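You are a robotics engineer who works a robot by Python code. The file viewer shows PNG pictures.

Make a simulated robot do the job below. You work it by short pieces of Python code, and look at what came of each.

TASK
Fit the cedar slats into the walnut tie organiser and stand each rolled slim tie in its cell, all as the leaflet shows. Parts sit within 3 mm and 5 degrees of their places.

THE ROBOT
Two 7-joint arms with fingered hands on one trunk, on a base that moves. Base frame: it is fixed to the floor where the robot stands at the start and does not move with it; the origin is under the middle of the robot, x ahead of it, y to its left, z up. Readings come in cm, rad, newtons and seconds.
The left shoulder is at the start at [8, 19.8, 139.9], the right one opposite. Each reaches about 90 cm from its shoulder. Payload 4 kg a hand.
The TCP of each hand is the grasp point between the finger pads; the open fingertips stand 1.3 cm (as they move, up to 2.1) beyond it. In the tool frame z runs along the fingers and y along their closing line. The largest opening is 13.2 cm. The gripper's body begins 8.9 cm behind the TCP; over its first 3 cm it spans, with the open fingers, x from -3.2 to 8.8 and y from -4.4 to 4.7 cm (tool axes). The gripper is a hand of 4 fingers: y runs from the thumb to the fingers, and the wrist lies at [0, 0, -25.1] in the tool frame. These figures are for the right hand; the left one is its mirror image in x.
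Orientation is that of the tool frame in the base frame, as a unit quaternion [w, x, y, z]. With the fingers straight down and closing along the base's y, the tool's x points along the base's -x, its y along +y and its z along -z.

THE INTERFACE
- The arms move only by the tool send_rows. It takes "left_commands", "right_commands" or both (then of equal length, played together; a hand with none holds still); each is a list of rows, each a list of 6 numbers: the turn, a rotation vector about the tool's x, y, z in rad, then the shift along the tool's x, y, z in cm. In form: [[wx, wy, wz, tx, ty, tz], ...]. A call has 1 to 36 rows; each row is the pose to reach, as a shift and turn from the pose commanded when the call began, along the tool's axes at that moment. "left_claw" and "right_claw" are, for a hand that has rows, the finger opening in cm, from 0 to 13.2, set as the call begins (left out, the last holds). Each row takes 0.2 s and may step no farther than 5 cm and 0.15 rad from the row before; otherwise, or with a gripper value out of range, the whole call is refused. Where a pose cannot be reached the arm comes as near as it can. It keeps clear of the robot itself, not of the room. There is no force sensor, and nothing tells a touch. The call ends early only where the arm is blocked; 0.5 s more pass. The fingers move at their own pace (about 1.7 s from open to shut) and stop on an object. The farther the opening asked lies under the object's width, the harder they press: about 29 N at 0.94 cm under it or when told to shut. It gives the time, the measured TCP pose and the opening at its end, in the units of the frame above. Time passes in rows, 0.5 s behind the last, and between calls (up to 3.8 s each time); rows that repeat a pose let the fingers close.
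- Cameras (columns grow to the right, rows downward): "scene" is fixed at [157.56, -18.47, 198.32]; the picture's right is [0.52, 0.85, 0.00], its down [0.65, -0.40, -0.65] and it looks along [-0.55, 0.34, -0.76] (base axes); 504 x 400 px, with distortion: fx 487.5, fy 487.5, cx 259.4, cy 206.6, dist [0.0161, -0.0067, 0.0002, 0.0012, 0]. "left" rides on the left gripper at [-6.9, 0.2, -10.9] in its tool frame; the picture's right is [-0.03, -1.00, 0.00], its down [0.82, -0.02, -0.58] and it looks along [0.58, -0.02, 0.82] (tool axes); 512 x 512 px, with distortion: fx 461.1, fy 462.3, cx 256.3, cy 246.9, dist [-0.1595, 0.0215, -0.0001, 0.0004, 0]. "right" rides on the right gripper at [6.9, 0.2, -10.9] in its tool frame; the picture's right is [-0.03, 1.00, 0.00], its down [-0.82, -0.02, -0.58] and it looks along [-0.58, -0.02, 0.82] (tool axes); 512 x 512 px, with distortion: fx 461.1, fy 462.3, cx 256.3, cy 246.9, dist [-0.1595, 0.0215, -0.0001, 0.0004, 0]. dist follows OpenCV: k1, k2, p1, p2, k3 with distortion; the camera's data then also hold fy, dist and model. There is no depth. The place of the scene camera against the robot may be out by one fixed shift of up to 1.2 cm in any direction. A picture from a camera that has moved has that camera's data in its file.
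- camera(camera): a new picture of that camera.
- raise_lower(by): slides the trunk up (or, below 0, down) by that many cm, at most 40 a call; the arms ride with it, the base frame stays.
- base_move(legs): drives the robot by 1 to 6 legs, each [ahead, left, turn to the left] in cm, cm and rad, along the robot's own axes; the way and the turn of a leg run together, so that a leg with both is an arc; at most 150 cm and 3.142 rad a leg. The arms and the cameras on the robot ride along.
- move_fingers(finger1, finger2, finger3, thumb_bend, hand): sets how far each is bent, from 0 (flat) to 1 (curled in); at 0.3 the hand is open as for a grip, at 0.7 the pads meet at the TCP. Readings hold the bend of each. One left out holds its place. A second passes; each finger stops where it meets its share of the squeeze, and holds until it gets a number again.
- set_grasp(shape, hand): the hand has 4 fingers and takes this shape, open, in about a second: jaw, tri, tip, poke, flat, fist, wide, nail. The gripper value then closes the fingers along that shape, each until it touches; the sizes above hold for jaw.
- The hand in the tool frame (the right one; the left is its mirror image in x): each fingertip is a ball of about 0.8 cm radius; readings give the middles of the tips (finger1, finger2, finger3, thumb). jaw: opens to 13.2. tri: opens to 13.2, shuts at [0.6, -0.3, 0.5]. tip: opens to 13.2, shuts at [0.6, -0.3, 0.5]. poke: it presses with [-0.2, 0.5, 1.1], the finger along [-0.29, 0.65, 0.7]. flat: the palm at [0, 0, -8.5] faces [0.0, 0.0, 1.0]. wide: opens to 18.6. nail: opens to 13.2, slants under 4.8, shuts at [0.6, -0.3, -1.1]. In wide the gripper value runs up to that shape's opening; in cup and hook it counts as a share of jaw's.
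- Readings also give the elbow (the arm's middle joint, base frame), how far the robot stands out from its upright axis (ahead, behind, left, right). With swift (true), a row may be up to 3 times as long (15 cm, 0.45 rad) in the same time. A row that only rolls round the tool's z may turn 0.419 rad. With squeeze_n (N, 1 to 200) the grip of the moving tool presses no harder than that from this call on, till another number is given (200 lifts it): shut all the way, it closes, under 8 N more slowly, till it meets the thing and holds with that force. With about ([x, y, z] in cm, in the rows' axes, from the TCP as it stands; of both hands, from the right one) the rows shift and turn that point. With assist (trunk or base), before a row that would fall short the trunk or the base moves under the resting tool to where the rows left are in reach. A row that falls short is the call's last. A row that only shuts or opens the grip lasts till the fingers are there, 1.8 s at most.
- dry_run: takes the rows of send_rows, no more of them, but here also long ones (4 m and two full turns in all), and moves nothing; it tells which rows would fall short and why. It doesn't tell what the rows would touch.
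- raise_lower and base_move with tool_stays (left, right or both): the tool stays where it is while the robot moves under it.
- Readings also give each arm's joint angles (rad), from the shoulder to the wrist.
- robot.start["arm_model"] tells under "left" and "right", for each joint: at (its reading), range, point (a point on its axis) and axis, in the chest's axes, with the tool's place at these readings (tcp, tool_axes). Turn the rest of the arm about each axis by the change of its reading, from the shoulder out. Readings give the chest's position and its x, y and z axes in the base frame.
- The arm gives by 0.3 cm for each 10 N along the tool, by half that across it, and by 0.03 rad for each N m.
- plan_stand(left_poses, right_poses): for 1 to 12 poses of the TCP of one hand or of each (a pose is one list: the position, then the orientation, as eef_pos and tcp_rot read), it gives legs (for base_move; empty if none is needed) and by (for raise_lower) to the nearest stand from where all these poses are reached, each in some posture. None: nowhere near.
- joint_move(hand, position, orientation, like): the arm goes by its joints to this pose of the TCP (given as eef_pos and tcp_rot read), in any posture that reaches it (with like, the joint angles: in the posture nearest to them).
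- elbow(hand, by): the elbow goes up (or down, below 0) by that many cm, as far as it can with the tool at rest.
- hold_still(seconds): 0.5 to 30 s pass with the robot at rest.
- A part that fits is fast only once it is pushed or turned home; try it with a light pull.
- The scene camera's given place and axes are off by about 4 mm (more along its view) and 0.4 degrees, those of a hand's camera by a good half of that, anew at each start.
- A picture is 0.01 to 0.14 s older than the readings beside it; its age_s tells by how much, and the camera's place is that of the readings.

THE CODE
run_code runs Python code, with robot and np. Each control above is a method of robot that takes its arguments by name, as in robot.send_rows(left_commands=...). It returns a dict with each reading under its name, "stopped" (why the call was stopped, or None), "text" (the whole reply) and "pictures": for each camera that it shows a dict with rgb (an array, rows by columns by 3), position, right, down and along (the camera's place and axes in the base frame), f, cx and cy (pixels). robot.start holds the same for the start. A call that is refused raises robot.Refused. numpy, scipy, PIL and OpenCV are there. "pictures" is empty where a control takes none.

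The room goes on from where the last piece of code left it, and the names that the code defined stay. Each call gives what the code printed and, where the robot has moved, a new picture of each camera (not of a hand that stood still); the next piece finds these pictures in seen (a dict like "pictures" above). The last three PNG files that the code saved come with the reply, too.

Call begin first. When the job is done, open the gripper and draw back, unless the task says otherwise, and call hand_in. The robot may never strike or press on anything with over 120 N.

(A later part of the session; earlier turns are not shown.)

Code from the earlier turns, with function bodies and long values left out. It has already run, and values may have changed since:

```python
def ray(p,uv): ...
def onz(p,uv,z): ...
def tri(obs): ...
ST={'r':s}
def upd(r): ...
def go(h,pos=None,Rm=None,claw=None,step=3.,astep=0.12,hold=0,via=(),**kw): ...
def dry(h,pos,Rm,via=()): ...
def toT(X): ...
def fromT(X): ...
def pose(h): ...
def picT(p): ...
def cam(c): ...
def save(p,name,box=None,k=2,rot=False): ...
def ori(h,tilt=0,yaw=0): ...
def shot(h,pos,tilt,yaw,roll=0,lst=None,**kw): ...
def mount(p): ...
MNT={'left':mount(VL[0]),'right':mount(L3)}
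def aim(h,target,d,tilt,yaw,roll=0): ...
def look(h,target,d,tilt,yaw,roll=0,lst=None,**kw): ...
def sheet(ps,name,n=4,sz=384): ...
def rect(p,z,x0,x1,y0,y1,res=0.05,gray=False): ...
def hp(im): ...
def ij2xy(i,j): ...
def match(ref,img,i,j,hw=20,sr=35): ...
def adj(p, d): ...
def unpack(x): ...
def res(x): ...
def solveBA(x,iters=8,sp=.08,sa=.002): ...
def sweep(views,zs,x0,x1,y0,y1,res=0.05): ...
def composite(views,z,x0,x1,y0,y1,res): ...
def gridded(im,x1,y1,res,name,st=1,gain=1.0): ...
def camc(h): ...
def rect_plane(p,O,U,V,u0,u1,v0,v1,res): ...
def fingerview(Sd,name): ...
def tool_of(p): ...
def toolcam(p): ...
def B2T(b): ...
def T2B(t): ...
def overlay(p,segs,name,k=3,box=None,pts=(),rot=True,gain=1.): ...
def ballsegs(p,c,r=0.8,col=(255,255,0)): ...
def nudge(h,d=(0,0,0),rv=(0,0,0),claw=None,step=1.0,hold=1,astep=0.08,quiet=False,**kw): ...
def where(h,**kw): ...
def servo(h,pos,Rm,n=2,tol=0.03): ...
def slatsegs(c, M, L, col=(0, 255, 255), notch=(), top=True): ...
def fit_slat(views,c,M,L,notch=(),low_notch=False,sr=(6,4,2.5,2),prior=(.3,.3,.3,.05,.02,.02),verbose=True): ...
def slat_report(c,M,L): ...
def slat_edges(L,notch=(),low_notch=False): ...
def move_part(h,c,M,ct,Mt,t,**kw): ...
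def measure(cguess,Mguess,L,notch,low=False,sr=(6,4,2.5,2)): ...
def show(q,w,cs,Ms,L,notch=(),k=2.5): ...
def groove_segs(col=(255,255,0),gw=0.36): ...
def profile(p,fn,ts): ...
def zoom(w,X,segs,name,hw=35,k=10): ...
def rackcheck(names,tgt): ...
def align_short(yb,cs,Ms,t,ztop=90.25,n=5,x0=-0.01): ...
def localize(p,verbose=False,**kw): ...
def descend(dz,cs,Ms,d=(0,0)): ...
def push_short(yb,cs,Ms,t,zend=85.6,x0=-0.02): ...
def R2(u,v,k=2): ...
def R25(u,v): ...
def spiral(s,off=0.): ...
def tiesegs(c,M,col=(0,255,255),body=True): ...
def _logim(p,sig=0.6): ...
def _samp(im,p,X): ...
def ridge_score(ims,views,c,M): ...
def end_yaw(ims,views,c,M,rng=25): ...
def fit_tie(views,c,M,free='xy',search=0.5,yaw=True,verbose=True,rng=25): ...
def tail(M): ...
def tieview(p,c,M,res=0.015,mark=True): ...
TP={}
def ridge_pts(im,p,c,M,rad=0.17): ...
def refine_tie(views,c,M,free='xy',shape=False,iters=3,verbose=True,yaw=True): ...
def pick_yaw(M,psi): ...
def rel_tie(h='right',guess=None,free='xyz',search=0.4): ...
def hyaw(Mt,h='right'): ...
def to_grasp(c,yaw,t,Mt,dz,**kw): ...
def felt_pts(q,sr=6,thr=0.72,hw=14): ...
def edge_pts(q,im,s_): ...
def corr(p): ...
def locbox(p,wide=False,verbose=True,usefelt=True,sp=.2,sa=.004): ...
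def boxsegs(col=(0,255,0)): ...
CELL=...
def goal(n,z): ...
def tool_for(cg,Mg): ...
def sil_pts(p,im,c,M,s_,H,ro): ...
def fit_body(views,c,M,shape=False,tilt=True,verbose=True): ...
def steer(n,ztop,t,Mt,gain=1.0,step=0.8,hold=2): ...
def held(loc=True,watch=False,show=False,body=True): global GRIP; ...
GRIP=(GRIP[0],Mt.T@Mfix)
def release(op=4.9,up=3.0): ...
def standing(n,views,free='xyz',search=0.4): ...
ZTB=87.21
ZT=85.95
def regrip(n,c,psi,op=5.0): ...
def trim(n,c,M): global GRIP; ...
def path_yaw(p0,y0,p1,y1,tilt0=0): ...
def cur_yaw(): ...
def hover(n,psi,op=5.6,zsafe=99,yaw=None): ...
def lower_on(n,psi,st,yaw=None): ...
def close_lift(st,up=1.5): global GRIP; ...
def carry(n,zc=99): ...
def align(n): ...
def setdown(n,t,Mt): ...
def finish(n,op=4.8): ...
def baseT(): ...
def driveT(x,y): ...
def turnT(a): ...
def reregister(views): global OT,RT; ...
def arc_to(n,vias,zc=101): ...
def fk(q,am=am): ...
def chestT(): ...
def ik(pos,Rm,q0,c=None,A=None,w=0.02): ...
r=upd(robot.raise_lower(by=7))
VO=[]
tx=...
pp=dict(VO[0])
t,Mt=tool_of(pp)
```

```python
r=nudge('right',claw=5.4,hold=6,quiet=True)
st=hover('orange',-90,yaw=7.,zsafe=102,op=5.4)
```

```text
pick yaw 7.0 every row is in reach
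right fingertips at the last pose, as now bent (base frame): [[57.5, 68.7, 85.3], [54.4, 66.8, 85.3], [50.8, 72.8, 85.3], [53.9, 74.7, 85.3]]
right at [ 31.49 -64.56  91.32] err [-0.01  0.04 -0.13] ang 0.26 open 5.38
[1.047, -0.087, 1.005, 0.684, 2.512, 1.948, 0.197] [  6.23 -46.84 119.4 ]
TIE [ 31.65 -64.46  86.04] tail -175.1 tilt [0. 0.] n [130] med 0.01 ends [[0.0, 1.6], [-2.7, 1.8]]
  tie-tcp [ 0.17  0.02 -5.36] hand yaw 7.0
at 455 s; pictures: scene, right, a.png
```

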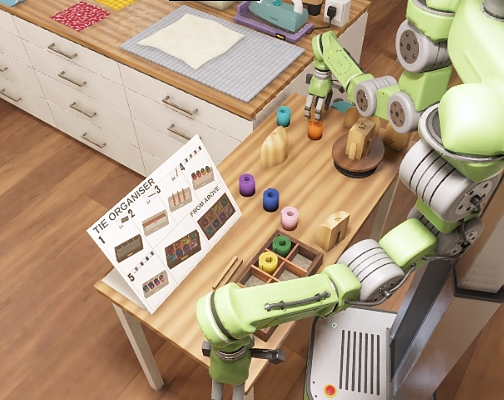

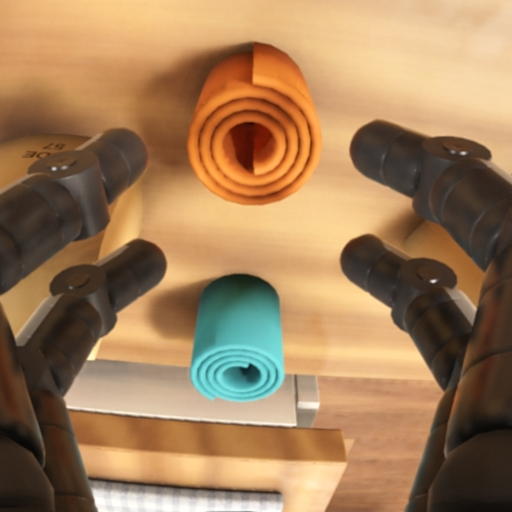

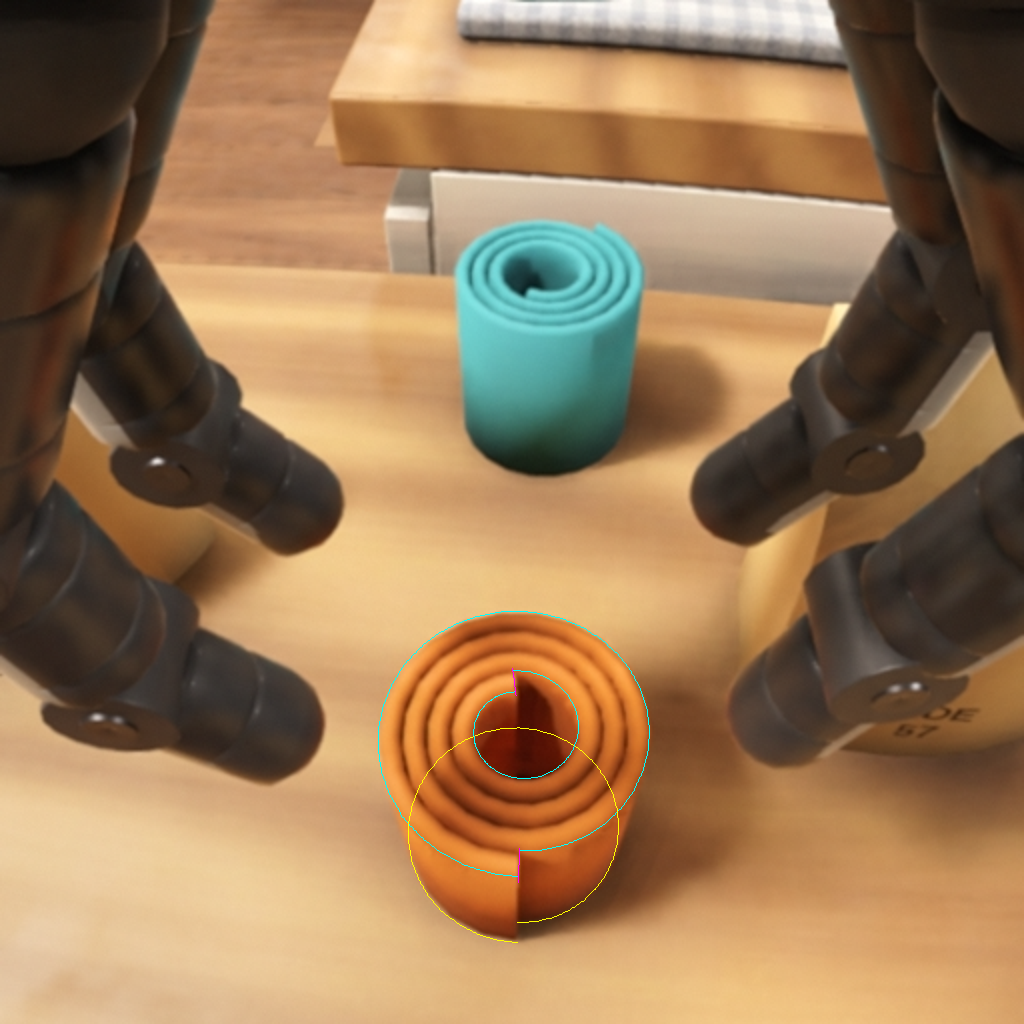

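```python
st=lower_on('orange',-90,st,yaw=7.)
```

```text
TIE [ 31.59 -64.39  85.98] tail -175.3 tilt [0. 0.] n [130] med 0.009 ends [[0.0, 1.7], [-2.6, 1.5]]
  tie-tcp [-0.08  0.02 -2.39] hand yaw 6.9
TIE [ 31.67 -64.55  85.98] tail -175.3 tilt [0. 0.] n [130] med 0.008 ends [[-0.0, 1.5], [-2.0, 1.2]]
  tie-tcp [0.1  0.01 0.02] hand yaw 6.9
at 458 s; pictures: scene, right, a.png
```

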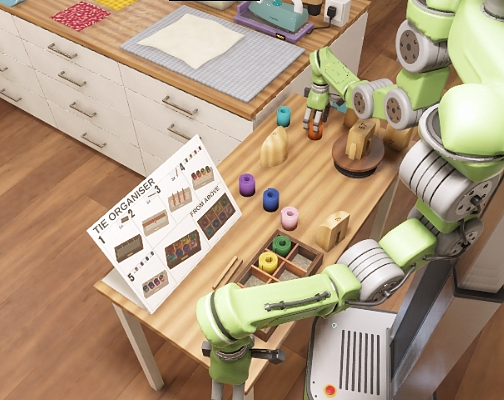

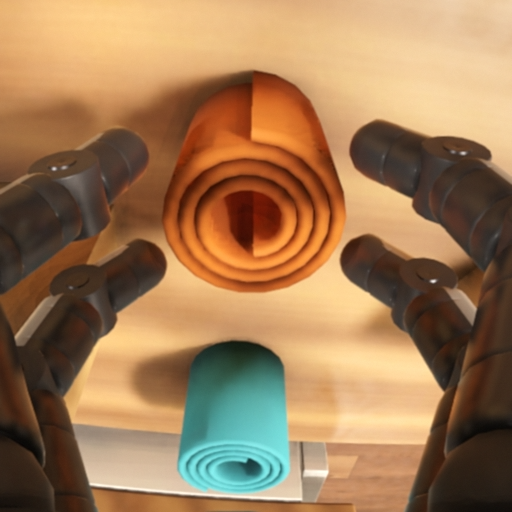

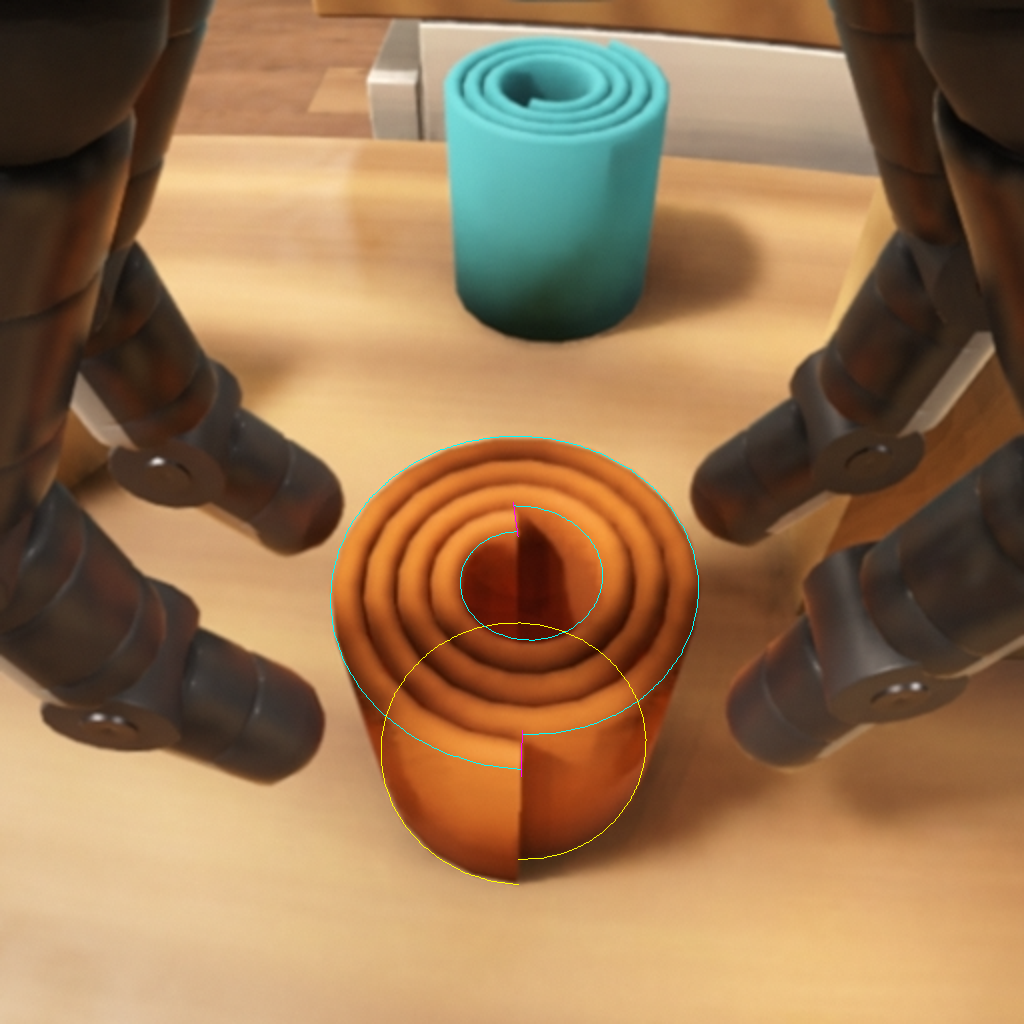

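```python
q,t,Mt,c,M=close_lift(st)
```

```text
right now [ 31.72 -64.59  85.89] open 3.89
[[1.76, 2.8, 0.49], [-1.81, 2.62, 0.43], [-1.87, -2.69, 0.5], [1.9, -2.69, 0.5]]
TIE [ 31.61 -64.55  85.85] tail -174.9 tilt [0. 0.] n [130] med 0.009 ends [[-0.0, 1.5], [-2.1, 1.2]]
  tie-tcp [0.02 0.04 0.12] hand yaw 6.8
BODY tilt [-0.4  0.6] foot [ 22.   -62.37  81.46] n [67] med 0.37 H 5.88 ro 0.2
  top [ 21.96 -62.31  87.34] foot [ 22.   -62.37  81.46] tail(box) -174.4 grip [-0.02  0.04 -0.13] hand tilt [-0.19 -0.14]
at 462 s; pictures: scene, right, a.png
```

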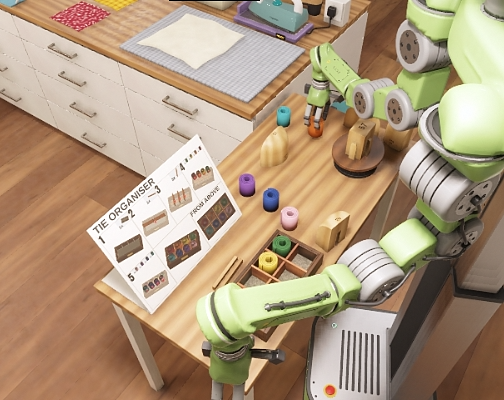

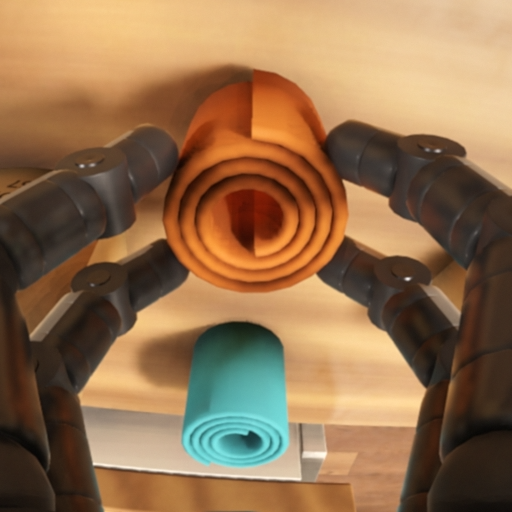

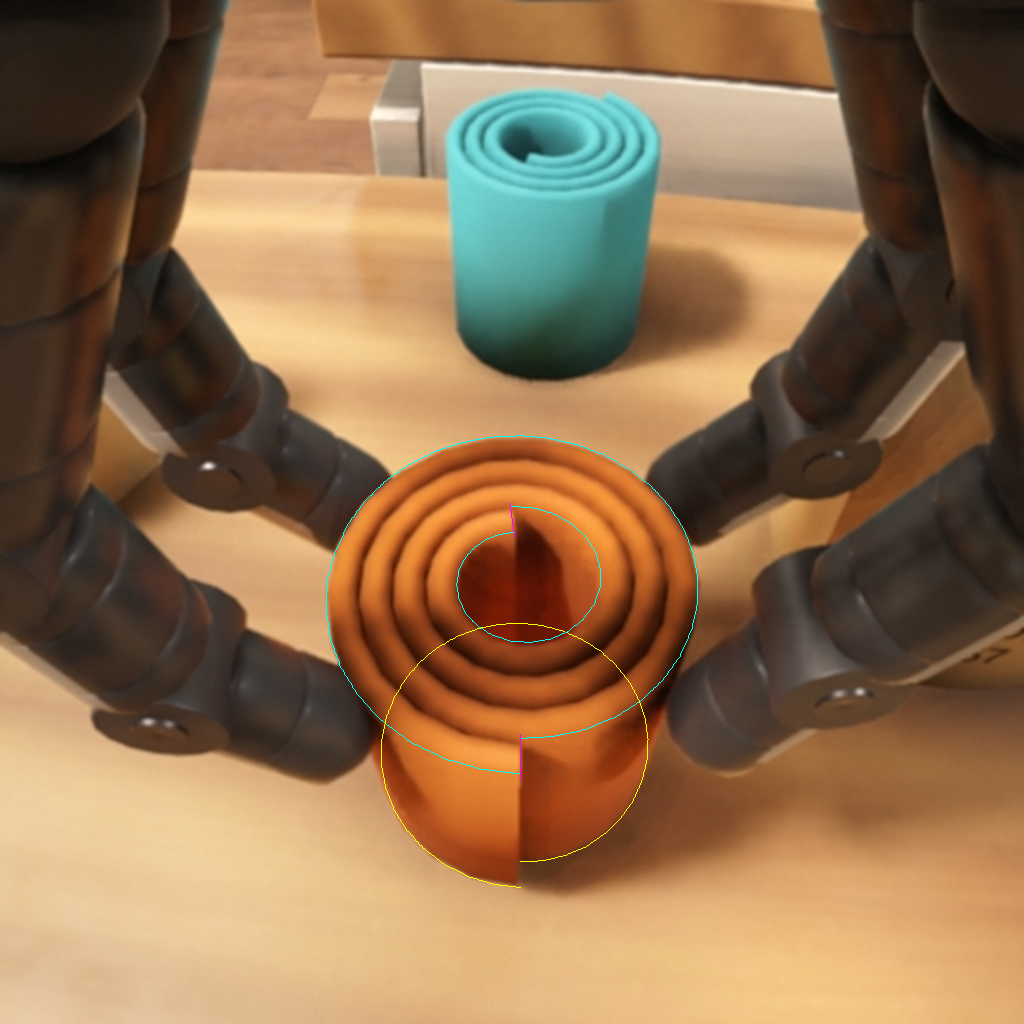

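```python
p0,M0=pose('right')
go('right',[p0[0],p0[1],102],M0,step=1.5,hold=1)
via=[(np.array([34,-46,102.]),ori('right',0,-10))]
tx=dry('right',[33,-30,102],ori('right',0,-25),via=via);print(tx[:200])
if tx.startswith('every'):
    go('right',[33,-30,102],ori('right',0,-25),via=via,step=2.5,hold=1)
    driveT(-33,-4)
    r=upd(robot.raise_lower(by=-6));print(pose('right')[0],toT(r['chest position']))
    tt,MM,y0,y1=arc_to('orange',None);print(tt,y1)
    via=[(np.array([tt[0]+3,tt[1]-5,96]),ori('right',0,-60)),(np.array([tt[0],tt[1],96]),MM)]
    print(dry('right',tt-[0,0,8.5],MM,via=via))
    print(ik([tt[0],tt[1],87],MM,np.array(r['right_joint angles'])))
```

```text
right at [ 31.72 -64.53 101.99] err [ 0.13  0.13 -0.01] ang 0.11 open 3.9
every row is in reach
right fingertips at the last pose, as now bent (base frame): [[68.9, 35.9, 101.4], [65.3, 36.1, 101.5], [65.3, 41.4, 101.5], [69.0, 41.3, 101.5]]
right at [ 33.1  -29.91 101.77] err [ 0.1   0.09 -0.23] ang 0.59 open 3.9
base (array([-33.28,  -4.69,   0.  ]), np.float64(24.879143812606912))
[ 20.88 -10.48  95.9 ] [-32.72  -4.57 137.48]
[13.4   1.31 94.87] -96.01752147763591
every row is in reach
right fingertips at the last pose, as now bent (base frame): [[95.8, 15.7, 86.1], [94.7, 19.1, 86.1], [99.8, 20.8, 86.1], [100.9, 17.4, 86.1]]
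(array([-0.16, -0.29,  0.78,  1.33,  2.32,  2.27,  3.02]), np.float64(5.5747779278862556e-05))
at 473 s; pictures: scene, right, left
```

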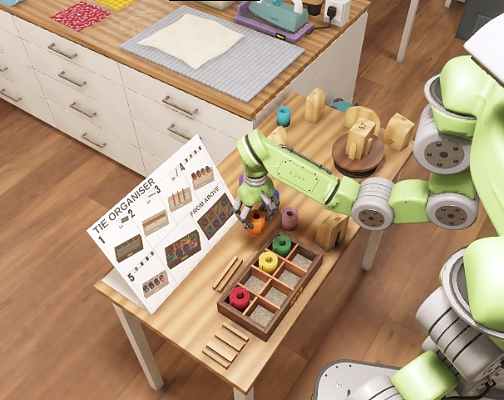

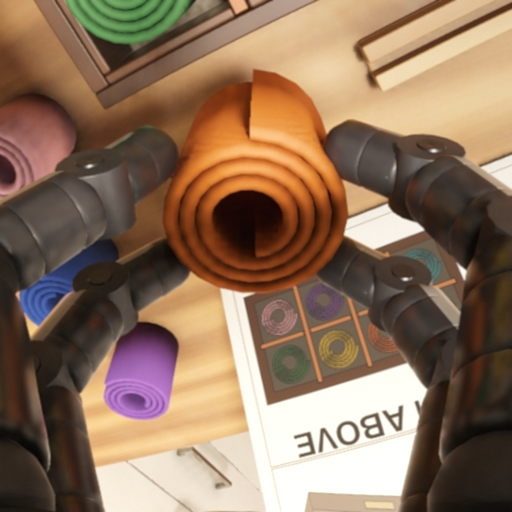

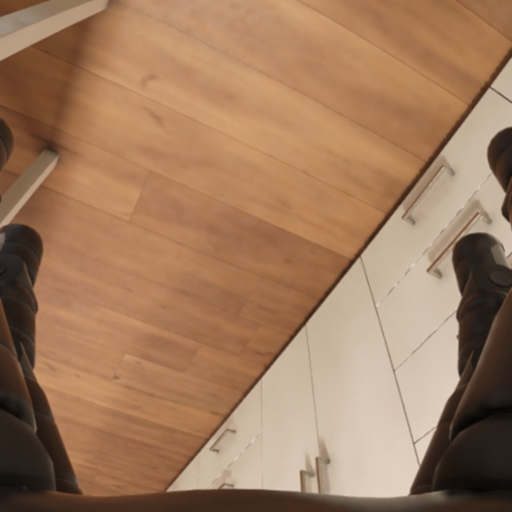

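```python
driveT(-33,0)
r=upd(robot.raise_lower(by=-2));p0,M0=pose('right');print(p0,toT(r['chest position']))
via=[(np.array([p0[0],p0[1],96]),M0),(np.array([tt[0]+3,tt[1]-3,96]),ori('right',0,-60)),(np.array([tt[0],tt[1],96]),MM)]
tx=dry('right',tt-[0,0,8.5],MM,via=via);print(tx[:200],ik([tt[0],tt[1],87],MM,np.array(r['right_joint angles'])))
if tx.startswith('every'):
    r=go('right',tt,MM,via=via,step=2.,hold=2);print(r['right_joint angles'])
    p=camc('right');q=locbox(p,wide=True,sa=.012)
    t,Mt=tool_of(q);overlay(q,boxsegs()+tiesegs(t+Mt@GRIP[0],Mt@GRIP[1]),'a.png',k=2)
```

```text
base (array([-32.4 ,  -0.19,   0.  ]), np.float64(24.764552253580746))
[21.17 -5.98 93.79] [-32.55  -0.09 135.57]
every row is in reach
right fingertips at the last pose, as now bent (base frame): [[95.8, 15.5, 86.2], [94.8, 19.0, 86.2], [99.8, 20.6, 86.1], [101.0, 17.2, 86.2]] (array([-0.05, -0.38,  0.82,  1.44,  2.25,  2.38,  2.84]), np.float64(5.446079599895712e-05))
right at [13.53  1.44 95.1 ] err [0.13 0.13 0.23] ang 0.23 open 3.82
[-0.052, -0.471, 1.101, 1.388, 2.005, 2.688, 2.592]
 loc right felt 23 edges 317 med 0.39 shift [ 0.11  0.03 -0.12] rot [-0.02  0.09  0.05]
at 480 s; pictures: scene, right, left, a.png
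```

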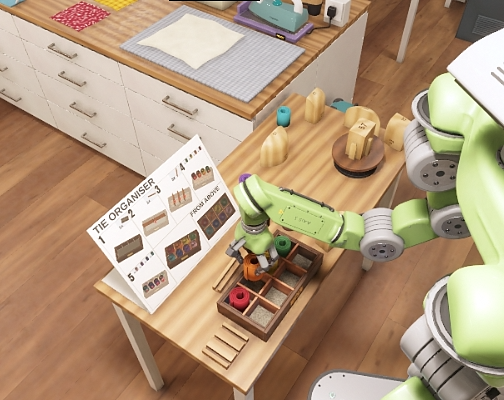

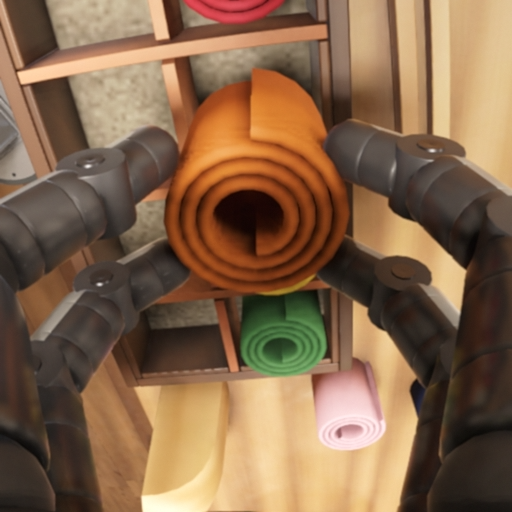

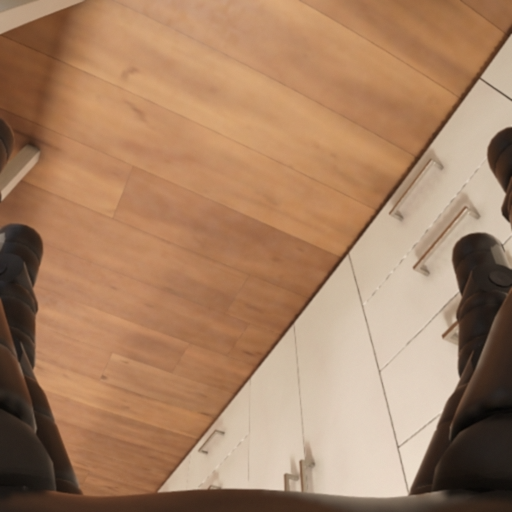

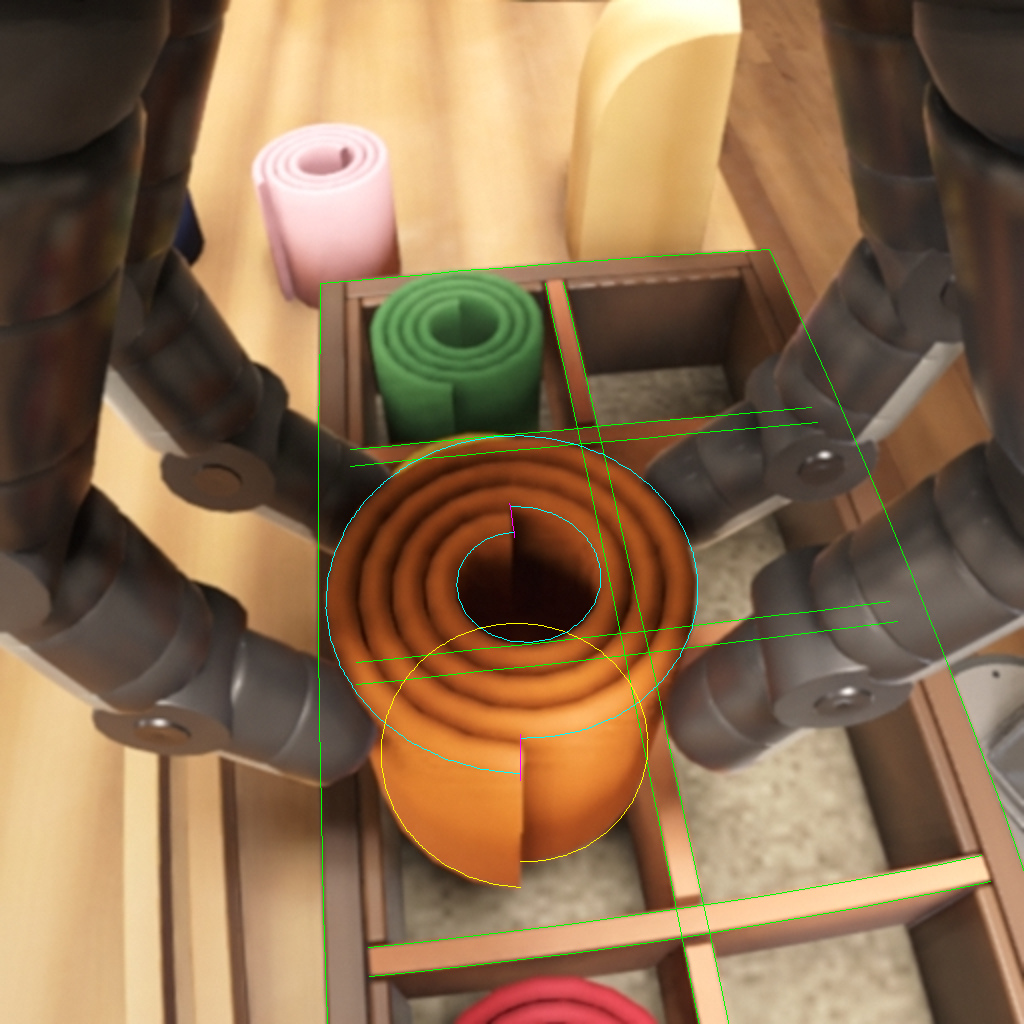

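```python
q,t,Mt,c,M=align('orange');print(CELL['orange'])
```

```text
loc right felt 23 edges 320 med 0.4 shift [ 0.11  0.03 -0.12] rot [-0.02  0.08  0.05]
BODY tilt [ 0.  -0.2] foot [ 3.39  3.72 89.34] n [64] med 0.25 H 5.88 ro 0.2
  top [ 3.39  3.71 95.22] foot [ 3.39  3.72 89.34] tail(box) 83.9 grip [ 0.01  0.06 -0.14] hand tilt [0.27 0.25]
 loc right felt 23 edges 261 med 0.38 shift [-0.01  0.18 -0.03] rot [-0.06  0.05  0.05]
BODY tilt [-0.1 -0.3] foot [ 3.35  3.46 86.42] n [65] med 0.26 H 5.88 ro 0.2
  top [ 3.33  3.42 92.3 ] foot [ 3.35  3.46 86.42] tail(box) 82.7 grip [ 0.    0.06 -0.12] hand tilt [0.37 0.35]
(3.395, 3.395)
at 481 s; pictures: scene, right, a.png
```

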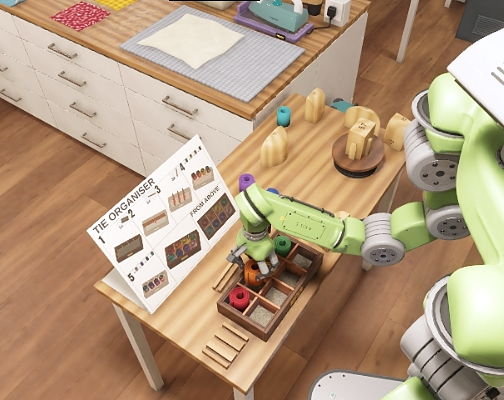

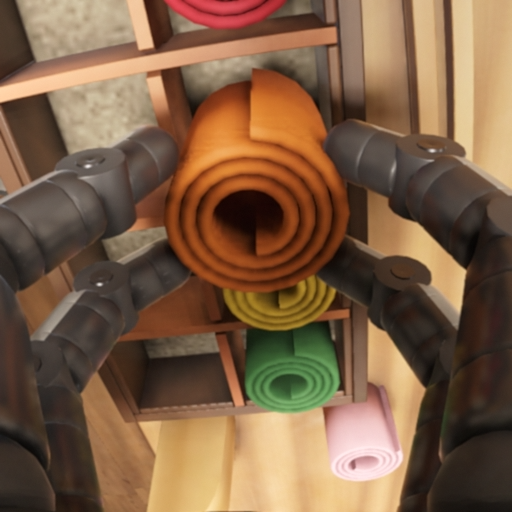

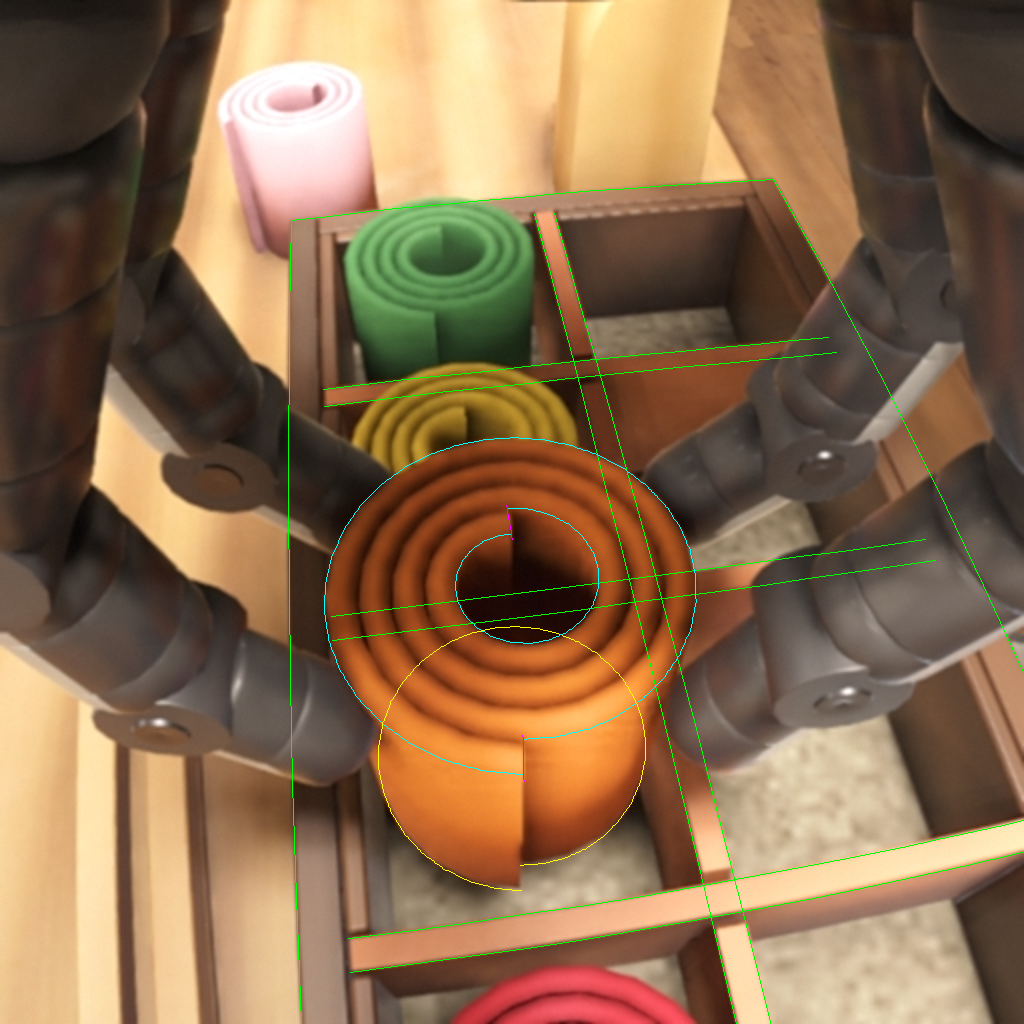

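```python
q,t,Mt,c,M=setdown('orange',t,Mt);print(ST['r']['right_joint angles'])
```

```text
loc right felt 14 edges 293 med 0.41 shift [ 0.12  0.06 -0.01] rot [-0.03  0.12  0.02]
  top [ 3.35  3.33 89.19] foot [ 3.35  3.36 83.31] tail(box) 82.8 grip [ 0.    0.06 -0.13] hand tilt [0.3  0.32]
 loc right felt 9 edges 264 med 0.4 shift [ 0.06 -0.01 -0.01] rot [0.02 0.16 0.09]
  top [ 3.4   3.43 87.39] foot [ 3.42  3.42 81.51] tail(box) 82.9 grip [ 0.    0.06 -0.12] hand tilt [ 0.45 -0.07]
 loc right felt 9 edges 257 med 0.35 shift [0.14 0.18 0.08] rot [-0.04  0.08  0.06]
  top [ 3.42  3.41 87.18] foot [ 3.43  3.4  81.3 ] tail(box) 82.9 grip [ 0.01  0.06 -0.14] hand tilt [ 0.38 -0.08]
[-0.051, -0.34, 0.719, 1.491, 2.25, 2.367, 2.861]
at 487 s; pictures: scene, right, a.png
```

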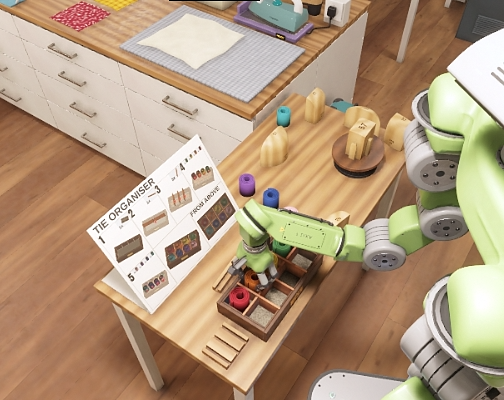

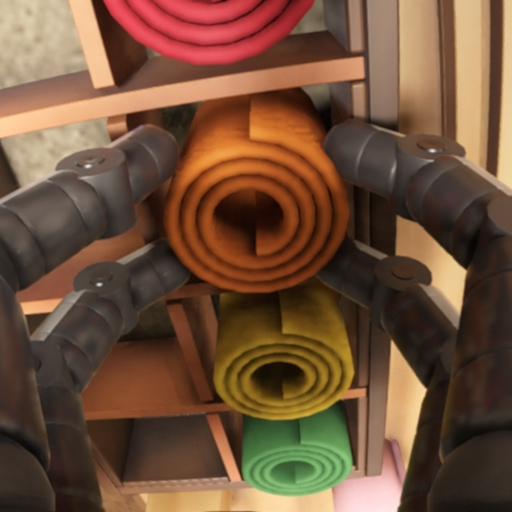

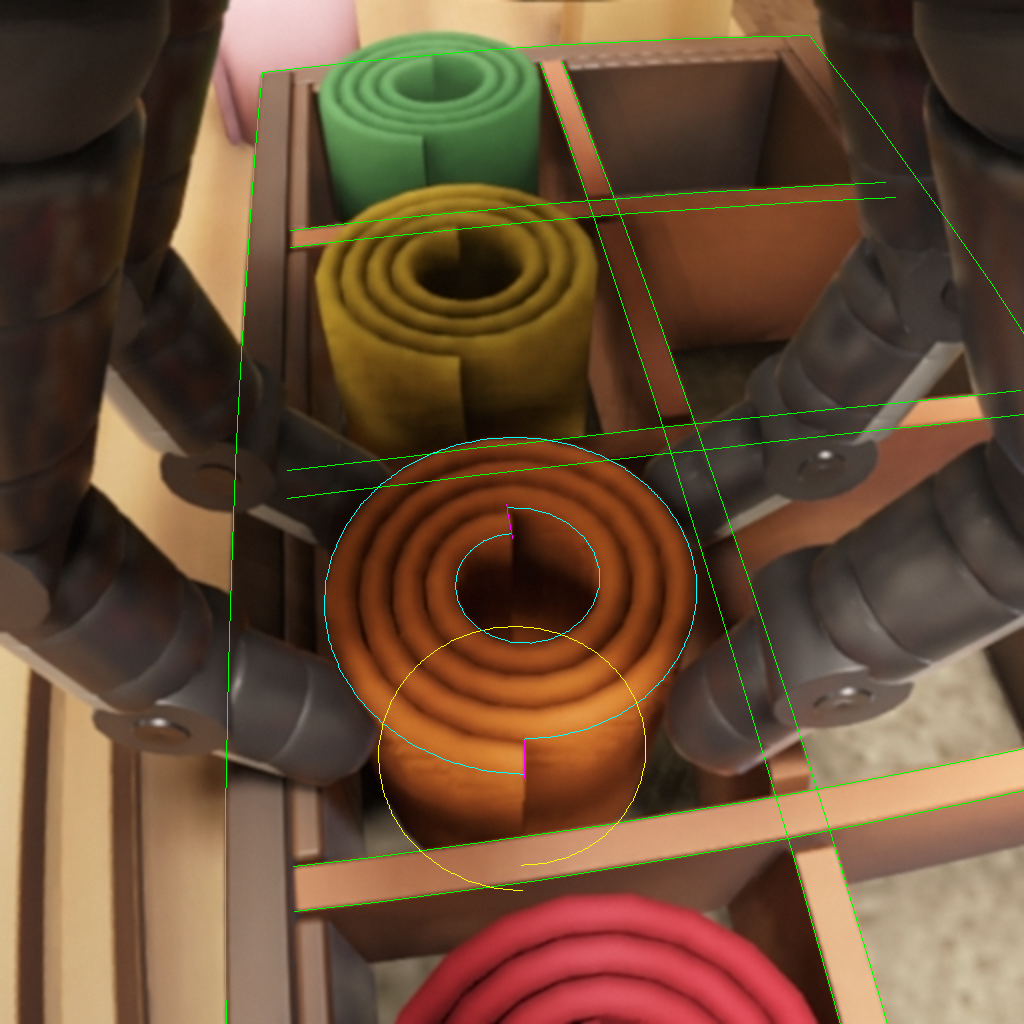

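```python
c,M=finish('orange')
nudge('right',(0,0,6),step=1.5,hold=1)
q=locbox(corr(camc('right')));standing('orange',[q]);standing('yellow',[q]);standing('green',[q])
overlay(q,boxsegs()+sum([tiesegs(*goal(n,ZTB),body=False) for n in ('red','orange','yellow','green')],[]),'a.png',k=2)
```

```text
loc right felt 8 edges 276 med 0.37 shift [0.17 0.17 0.08] rot [-0.03  0.13  0.06]
orange off [0.06 0.01] z 87.17 tail err 1.0
 loc right felt 14 edges 316 med 0.31 shift [0.15 0.09 0.09] rot [0.02 0.1  0.15]
orange off [0.06 0.02] z 87.22 tail err 1.1
right now [13.46  1.13 95.6 ] open 4.85
 loc right felt 36 edges 322 med 0.26 shift [ 0.02 -0.07 -0.05] rot [-0.06  0.13  0.03]
orange off [0.05 0.02] z 87.22 tail err 1.1
yellow off [0.08 0.03] z 87.23 tail err 0.5
green off [-0.02 -0.02] z 87.21 tail err -2.7
at 491 s; pictures: scene, right, a.png
```

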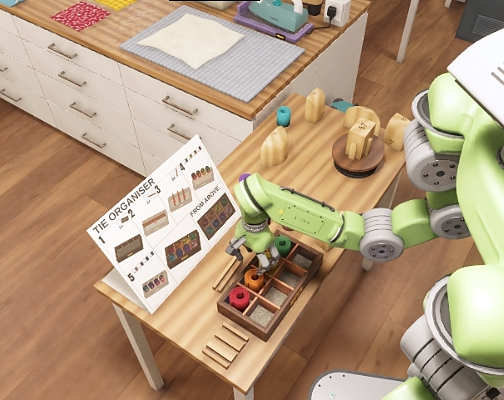

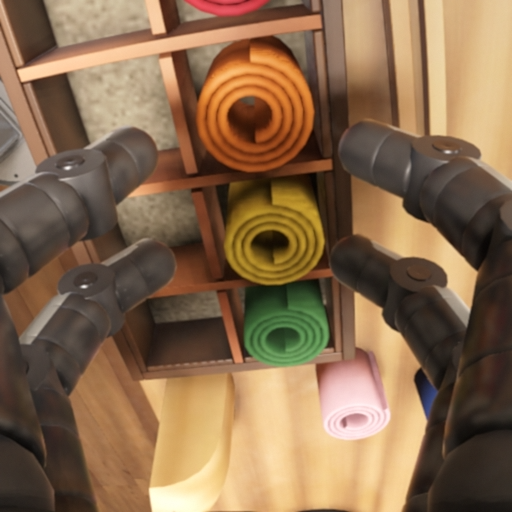

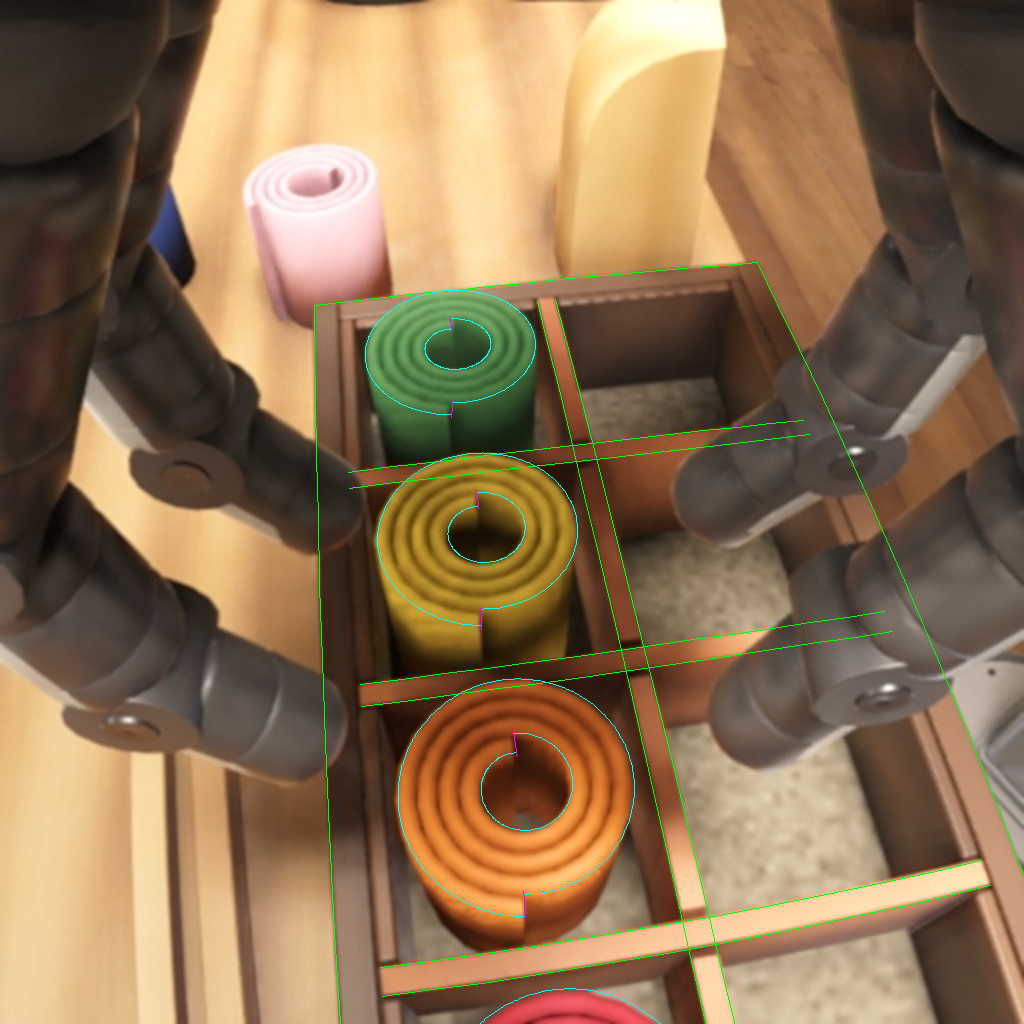

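```python
r=upd(robot.raise_lower(by=7));print(pose('right')[0],toT(r['chest position']))
tx=dry('right',[21,-8,103],ori('right',0,-60));print(tx[:200])
go('right',[21,-8,103],ori('right',0,-60),claw=5.6)
driveT(-31,-12);driveT(-20,-24)
print(pose('right')[0],toT(ST['r']['right_elbow']))
c,M=TP['teal'];yw=pick_yaw(M,0)
print(yw,dry('right',[c[0],c[1],ZT-0.2],ori('right',0,yw),via=path_yaw(pose('right')[0],cur_yaw(),[c[0],c[1],101],yw)))
```

```text
[ 13.5    1.27 101.86] [-32.53   0.03 142.76]
every row is in reach
right fingertips at the last pose, as now bent (base frame): [[86.6, 20.0, 102.4], [83.7, 22.1, 102.4], [87.4, 27.3, 102.4], [90.3, 25.2, 102.4]]
right at [ 20.97  -8.06 103.11] err [-0.03 -0.06  0.11] ang 0.61 open 5.61
base (array([-31.16, -11.86,   0.  ]), np.float64(24.535369135528413))
base (array([-20.22, -24.29,   0.  ]), np.float64(24.936439592119996))
[ 33.5  -32.25 102.84] [  4.16 -37.17 119.65]
-111.50344530476968 every row is in reach
right fingertips at the last pose, as now bent (base frame): [[39.0, 63.0, 85.4], [38.7, 66.5, 85.4], [45.8, 66.9, 85.4], [46.1, 63.3, 85.4]]
at 498 s; pictures: scene, right, left
```

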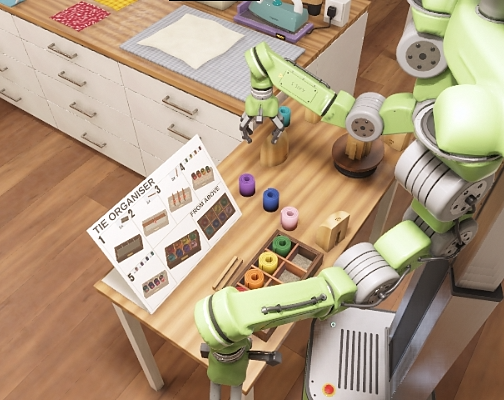

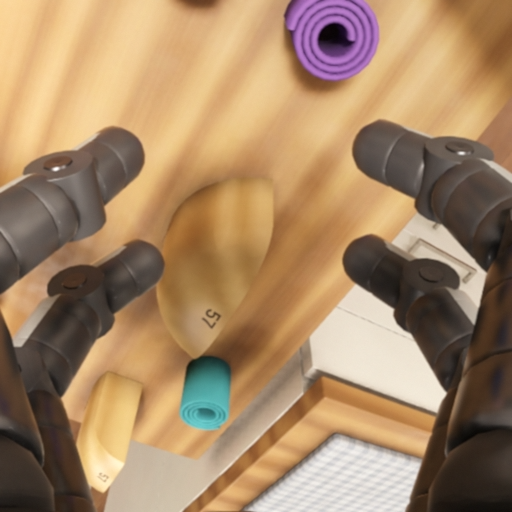

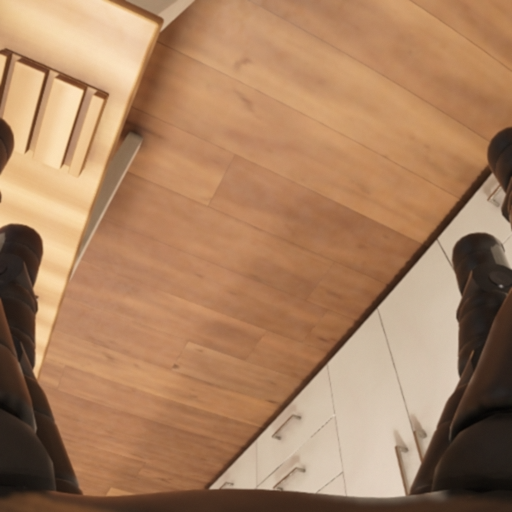

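```python
st=hover('teal',0,zsafe=101)
```

```text
pick yaw -111.50344530476968 every row is in reach
right fingertips at the last pose, as now bent (base frame): [[39.0, 63.0, 85.5], [38.7, 66.5, 85.5], [45.8, 66.9, 85.5], [46.1, 63.3, 85.5]]
right at [ 44.82 -63.94  91.58] err [0.04 0.17 0.13] ang 0.12 open 5.63
[0.904, 0.616, 0.267, 0.653, 2.553, 1.859, 2.454] [ 17.46 -49.98 121.14]
TIE [ 44.77 -64.06  85.97] tail -31.3 tilt [0. 0.] n [130] med 0.006 ends [[-0.0, 0.5], [1.2, 1.0]]
  tie-tcp [ 0.2  -0.05 -5.58] hand yaw -111.5
at 502 s; pictures: scene, right, a.png
```

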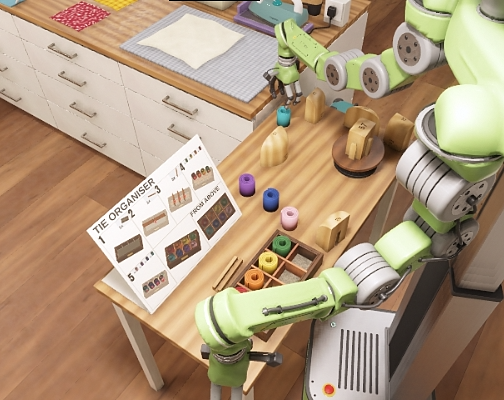

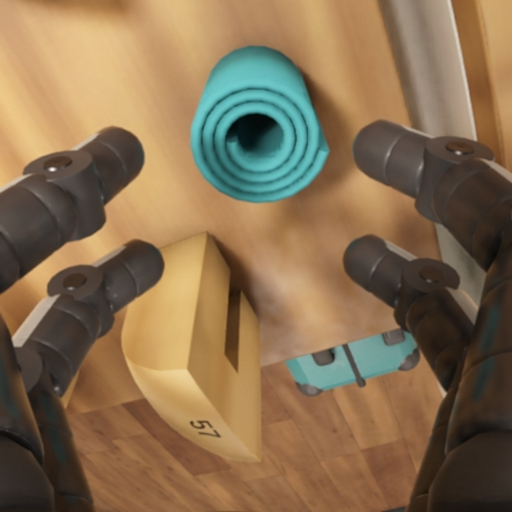

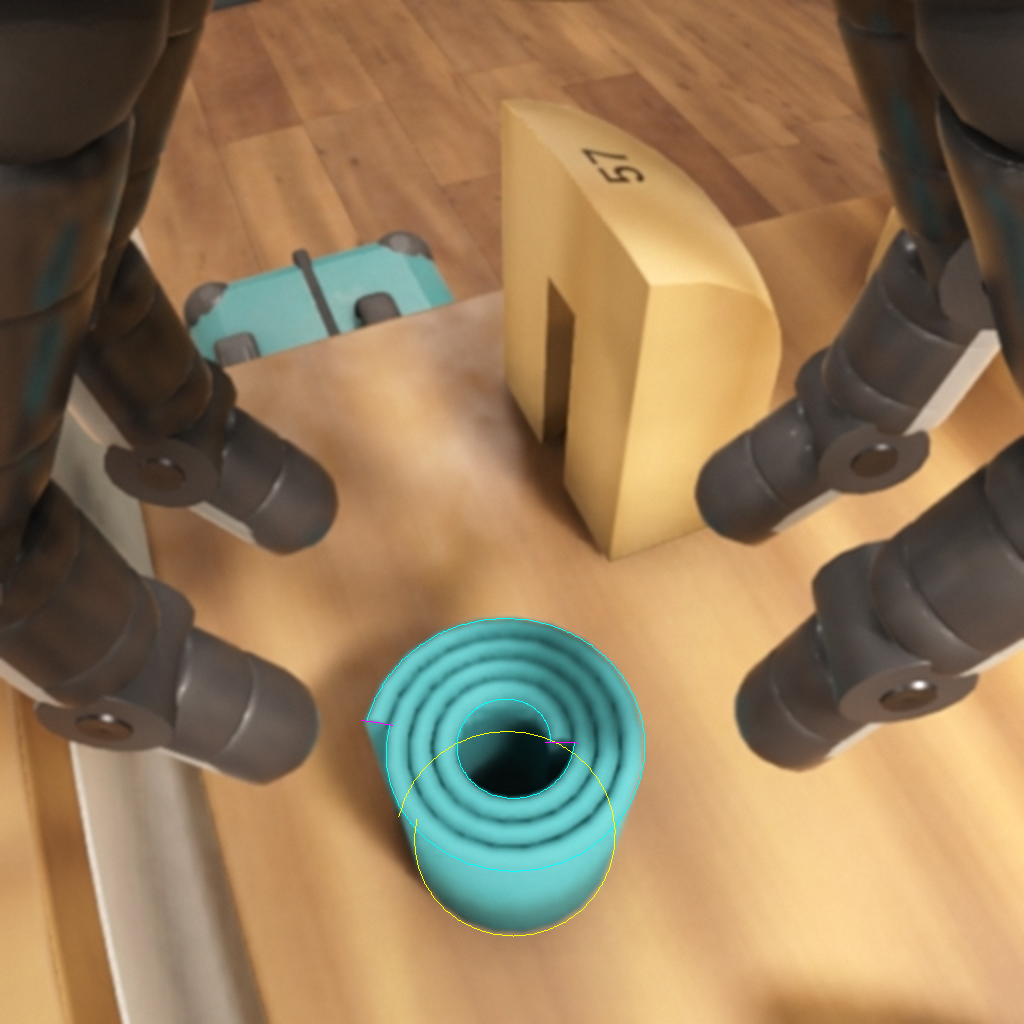

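```python
st=lower_on('teal',0,st)
```

```text
TIE [ 44.97 -64.06  85.92] tail -31.0 tilt [0. 0.] n [130] med 0.008 ends [[-0.3, 0.4], [2.0, 1.0]]
  tie-tcp [ 0.1   0.01 -2.26] hand yaw -113.4
TIE [ 44.76 -64.04  86.02] tail -31.6 tilt [0. 0.] n [130] med 0.009 ends [[0.0, 0.7], [3.8, 0.9]]
  tie-tcp [0.01 0.02 0.08] hand yaw -113.4
at 505 s; pictures: scene, right, a.png
```

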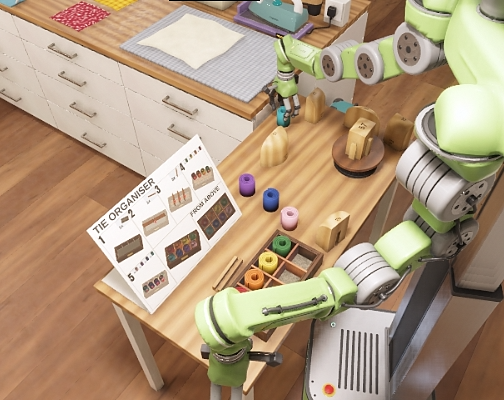

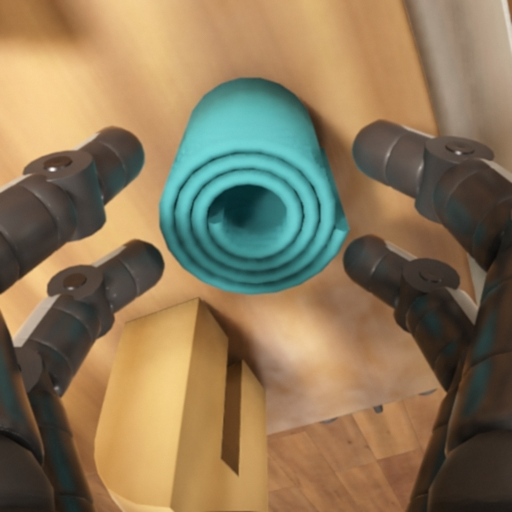

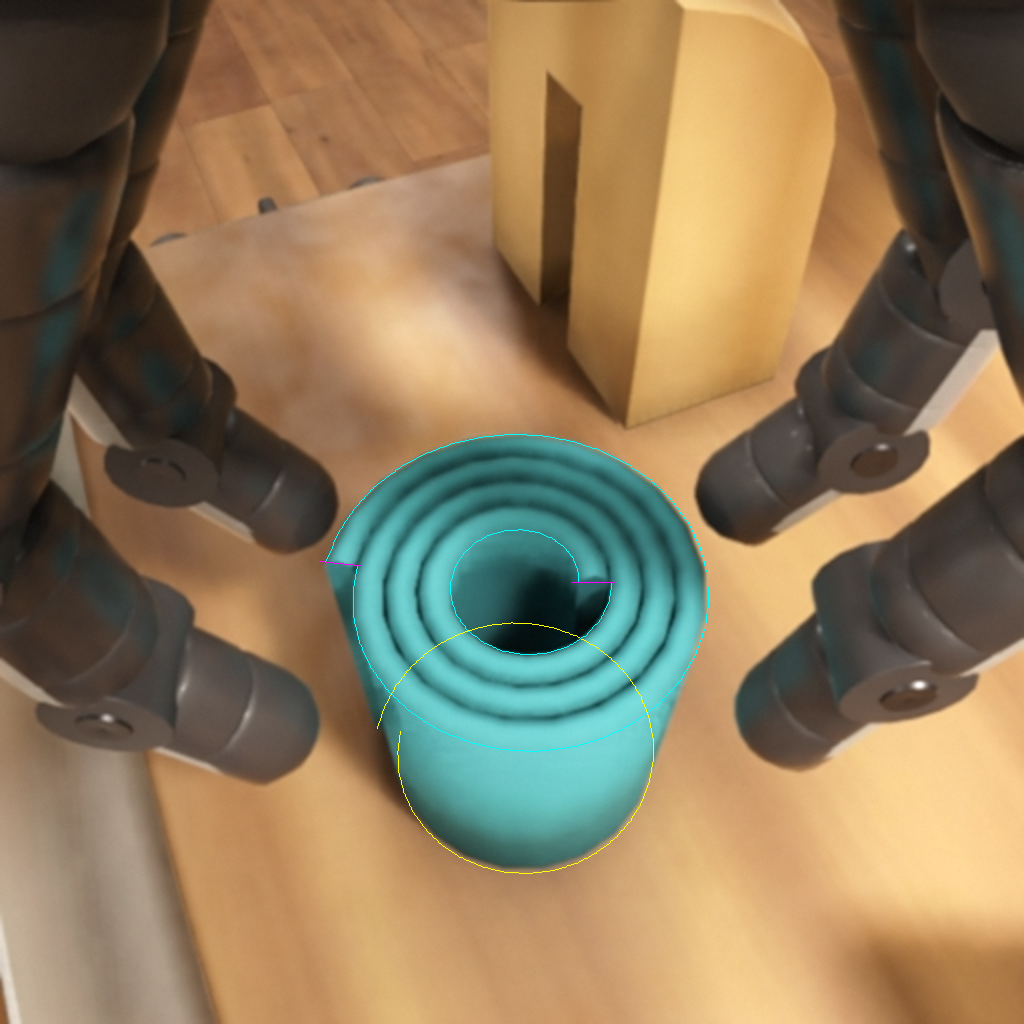

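```python
q,t,Mt,c,M=close_lift(st)
```

```text
right now [ 44.88 -64.09  85.97] open 3.97
[[1.78, 2.68, 0.43], [-1.87, 2.54, 0.46], [-1.8, -2.7, 0.56], [1.91, -2.69, 0.53]]
TIE [ 44.72 -64.02  86.02] tail -31.7 tilt [0. 0.] n [130] med 0.011 ends [[-0.0, 0.9], [3.7, 0.8]]
  tie-tcp [-0.02  0.03  0.1 ] hand yaw -113.4
BODY tilt [-0.   0.3] foot [ 35.2  -61.68  81.64] n [75] med 0.25 H 5.88 ro 0.2
  top [ 35.2  -61.66  87.52] foot [ 35.2  -61.68  81.64] tail(box) -31.4 grip [ 0.01 -0.03 -0.07] hand tilt [0.1  0.21]
at 509 s; pictures: scene, right, a.png
```

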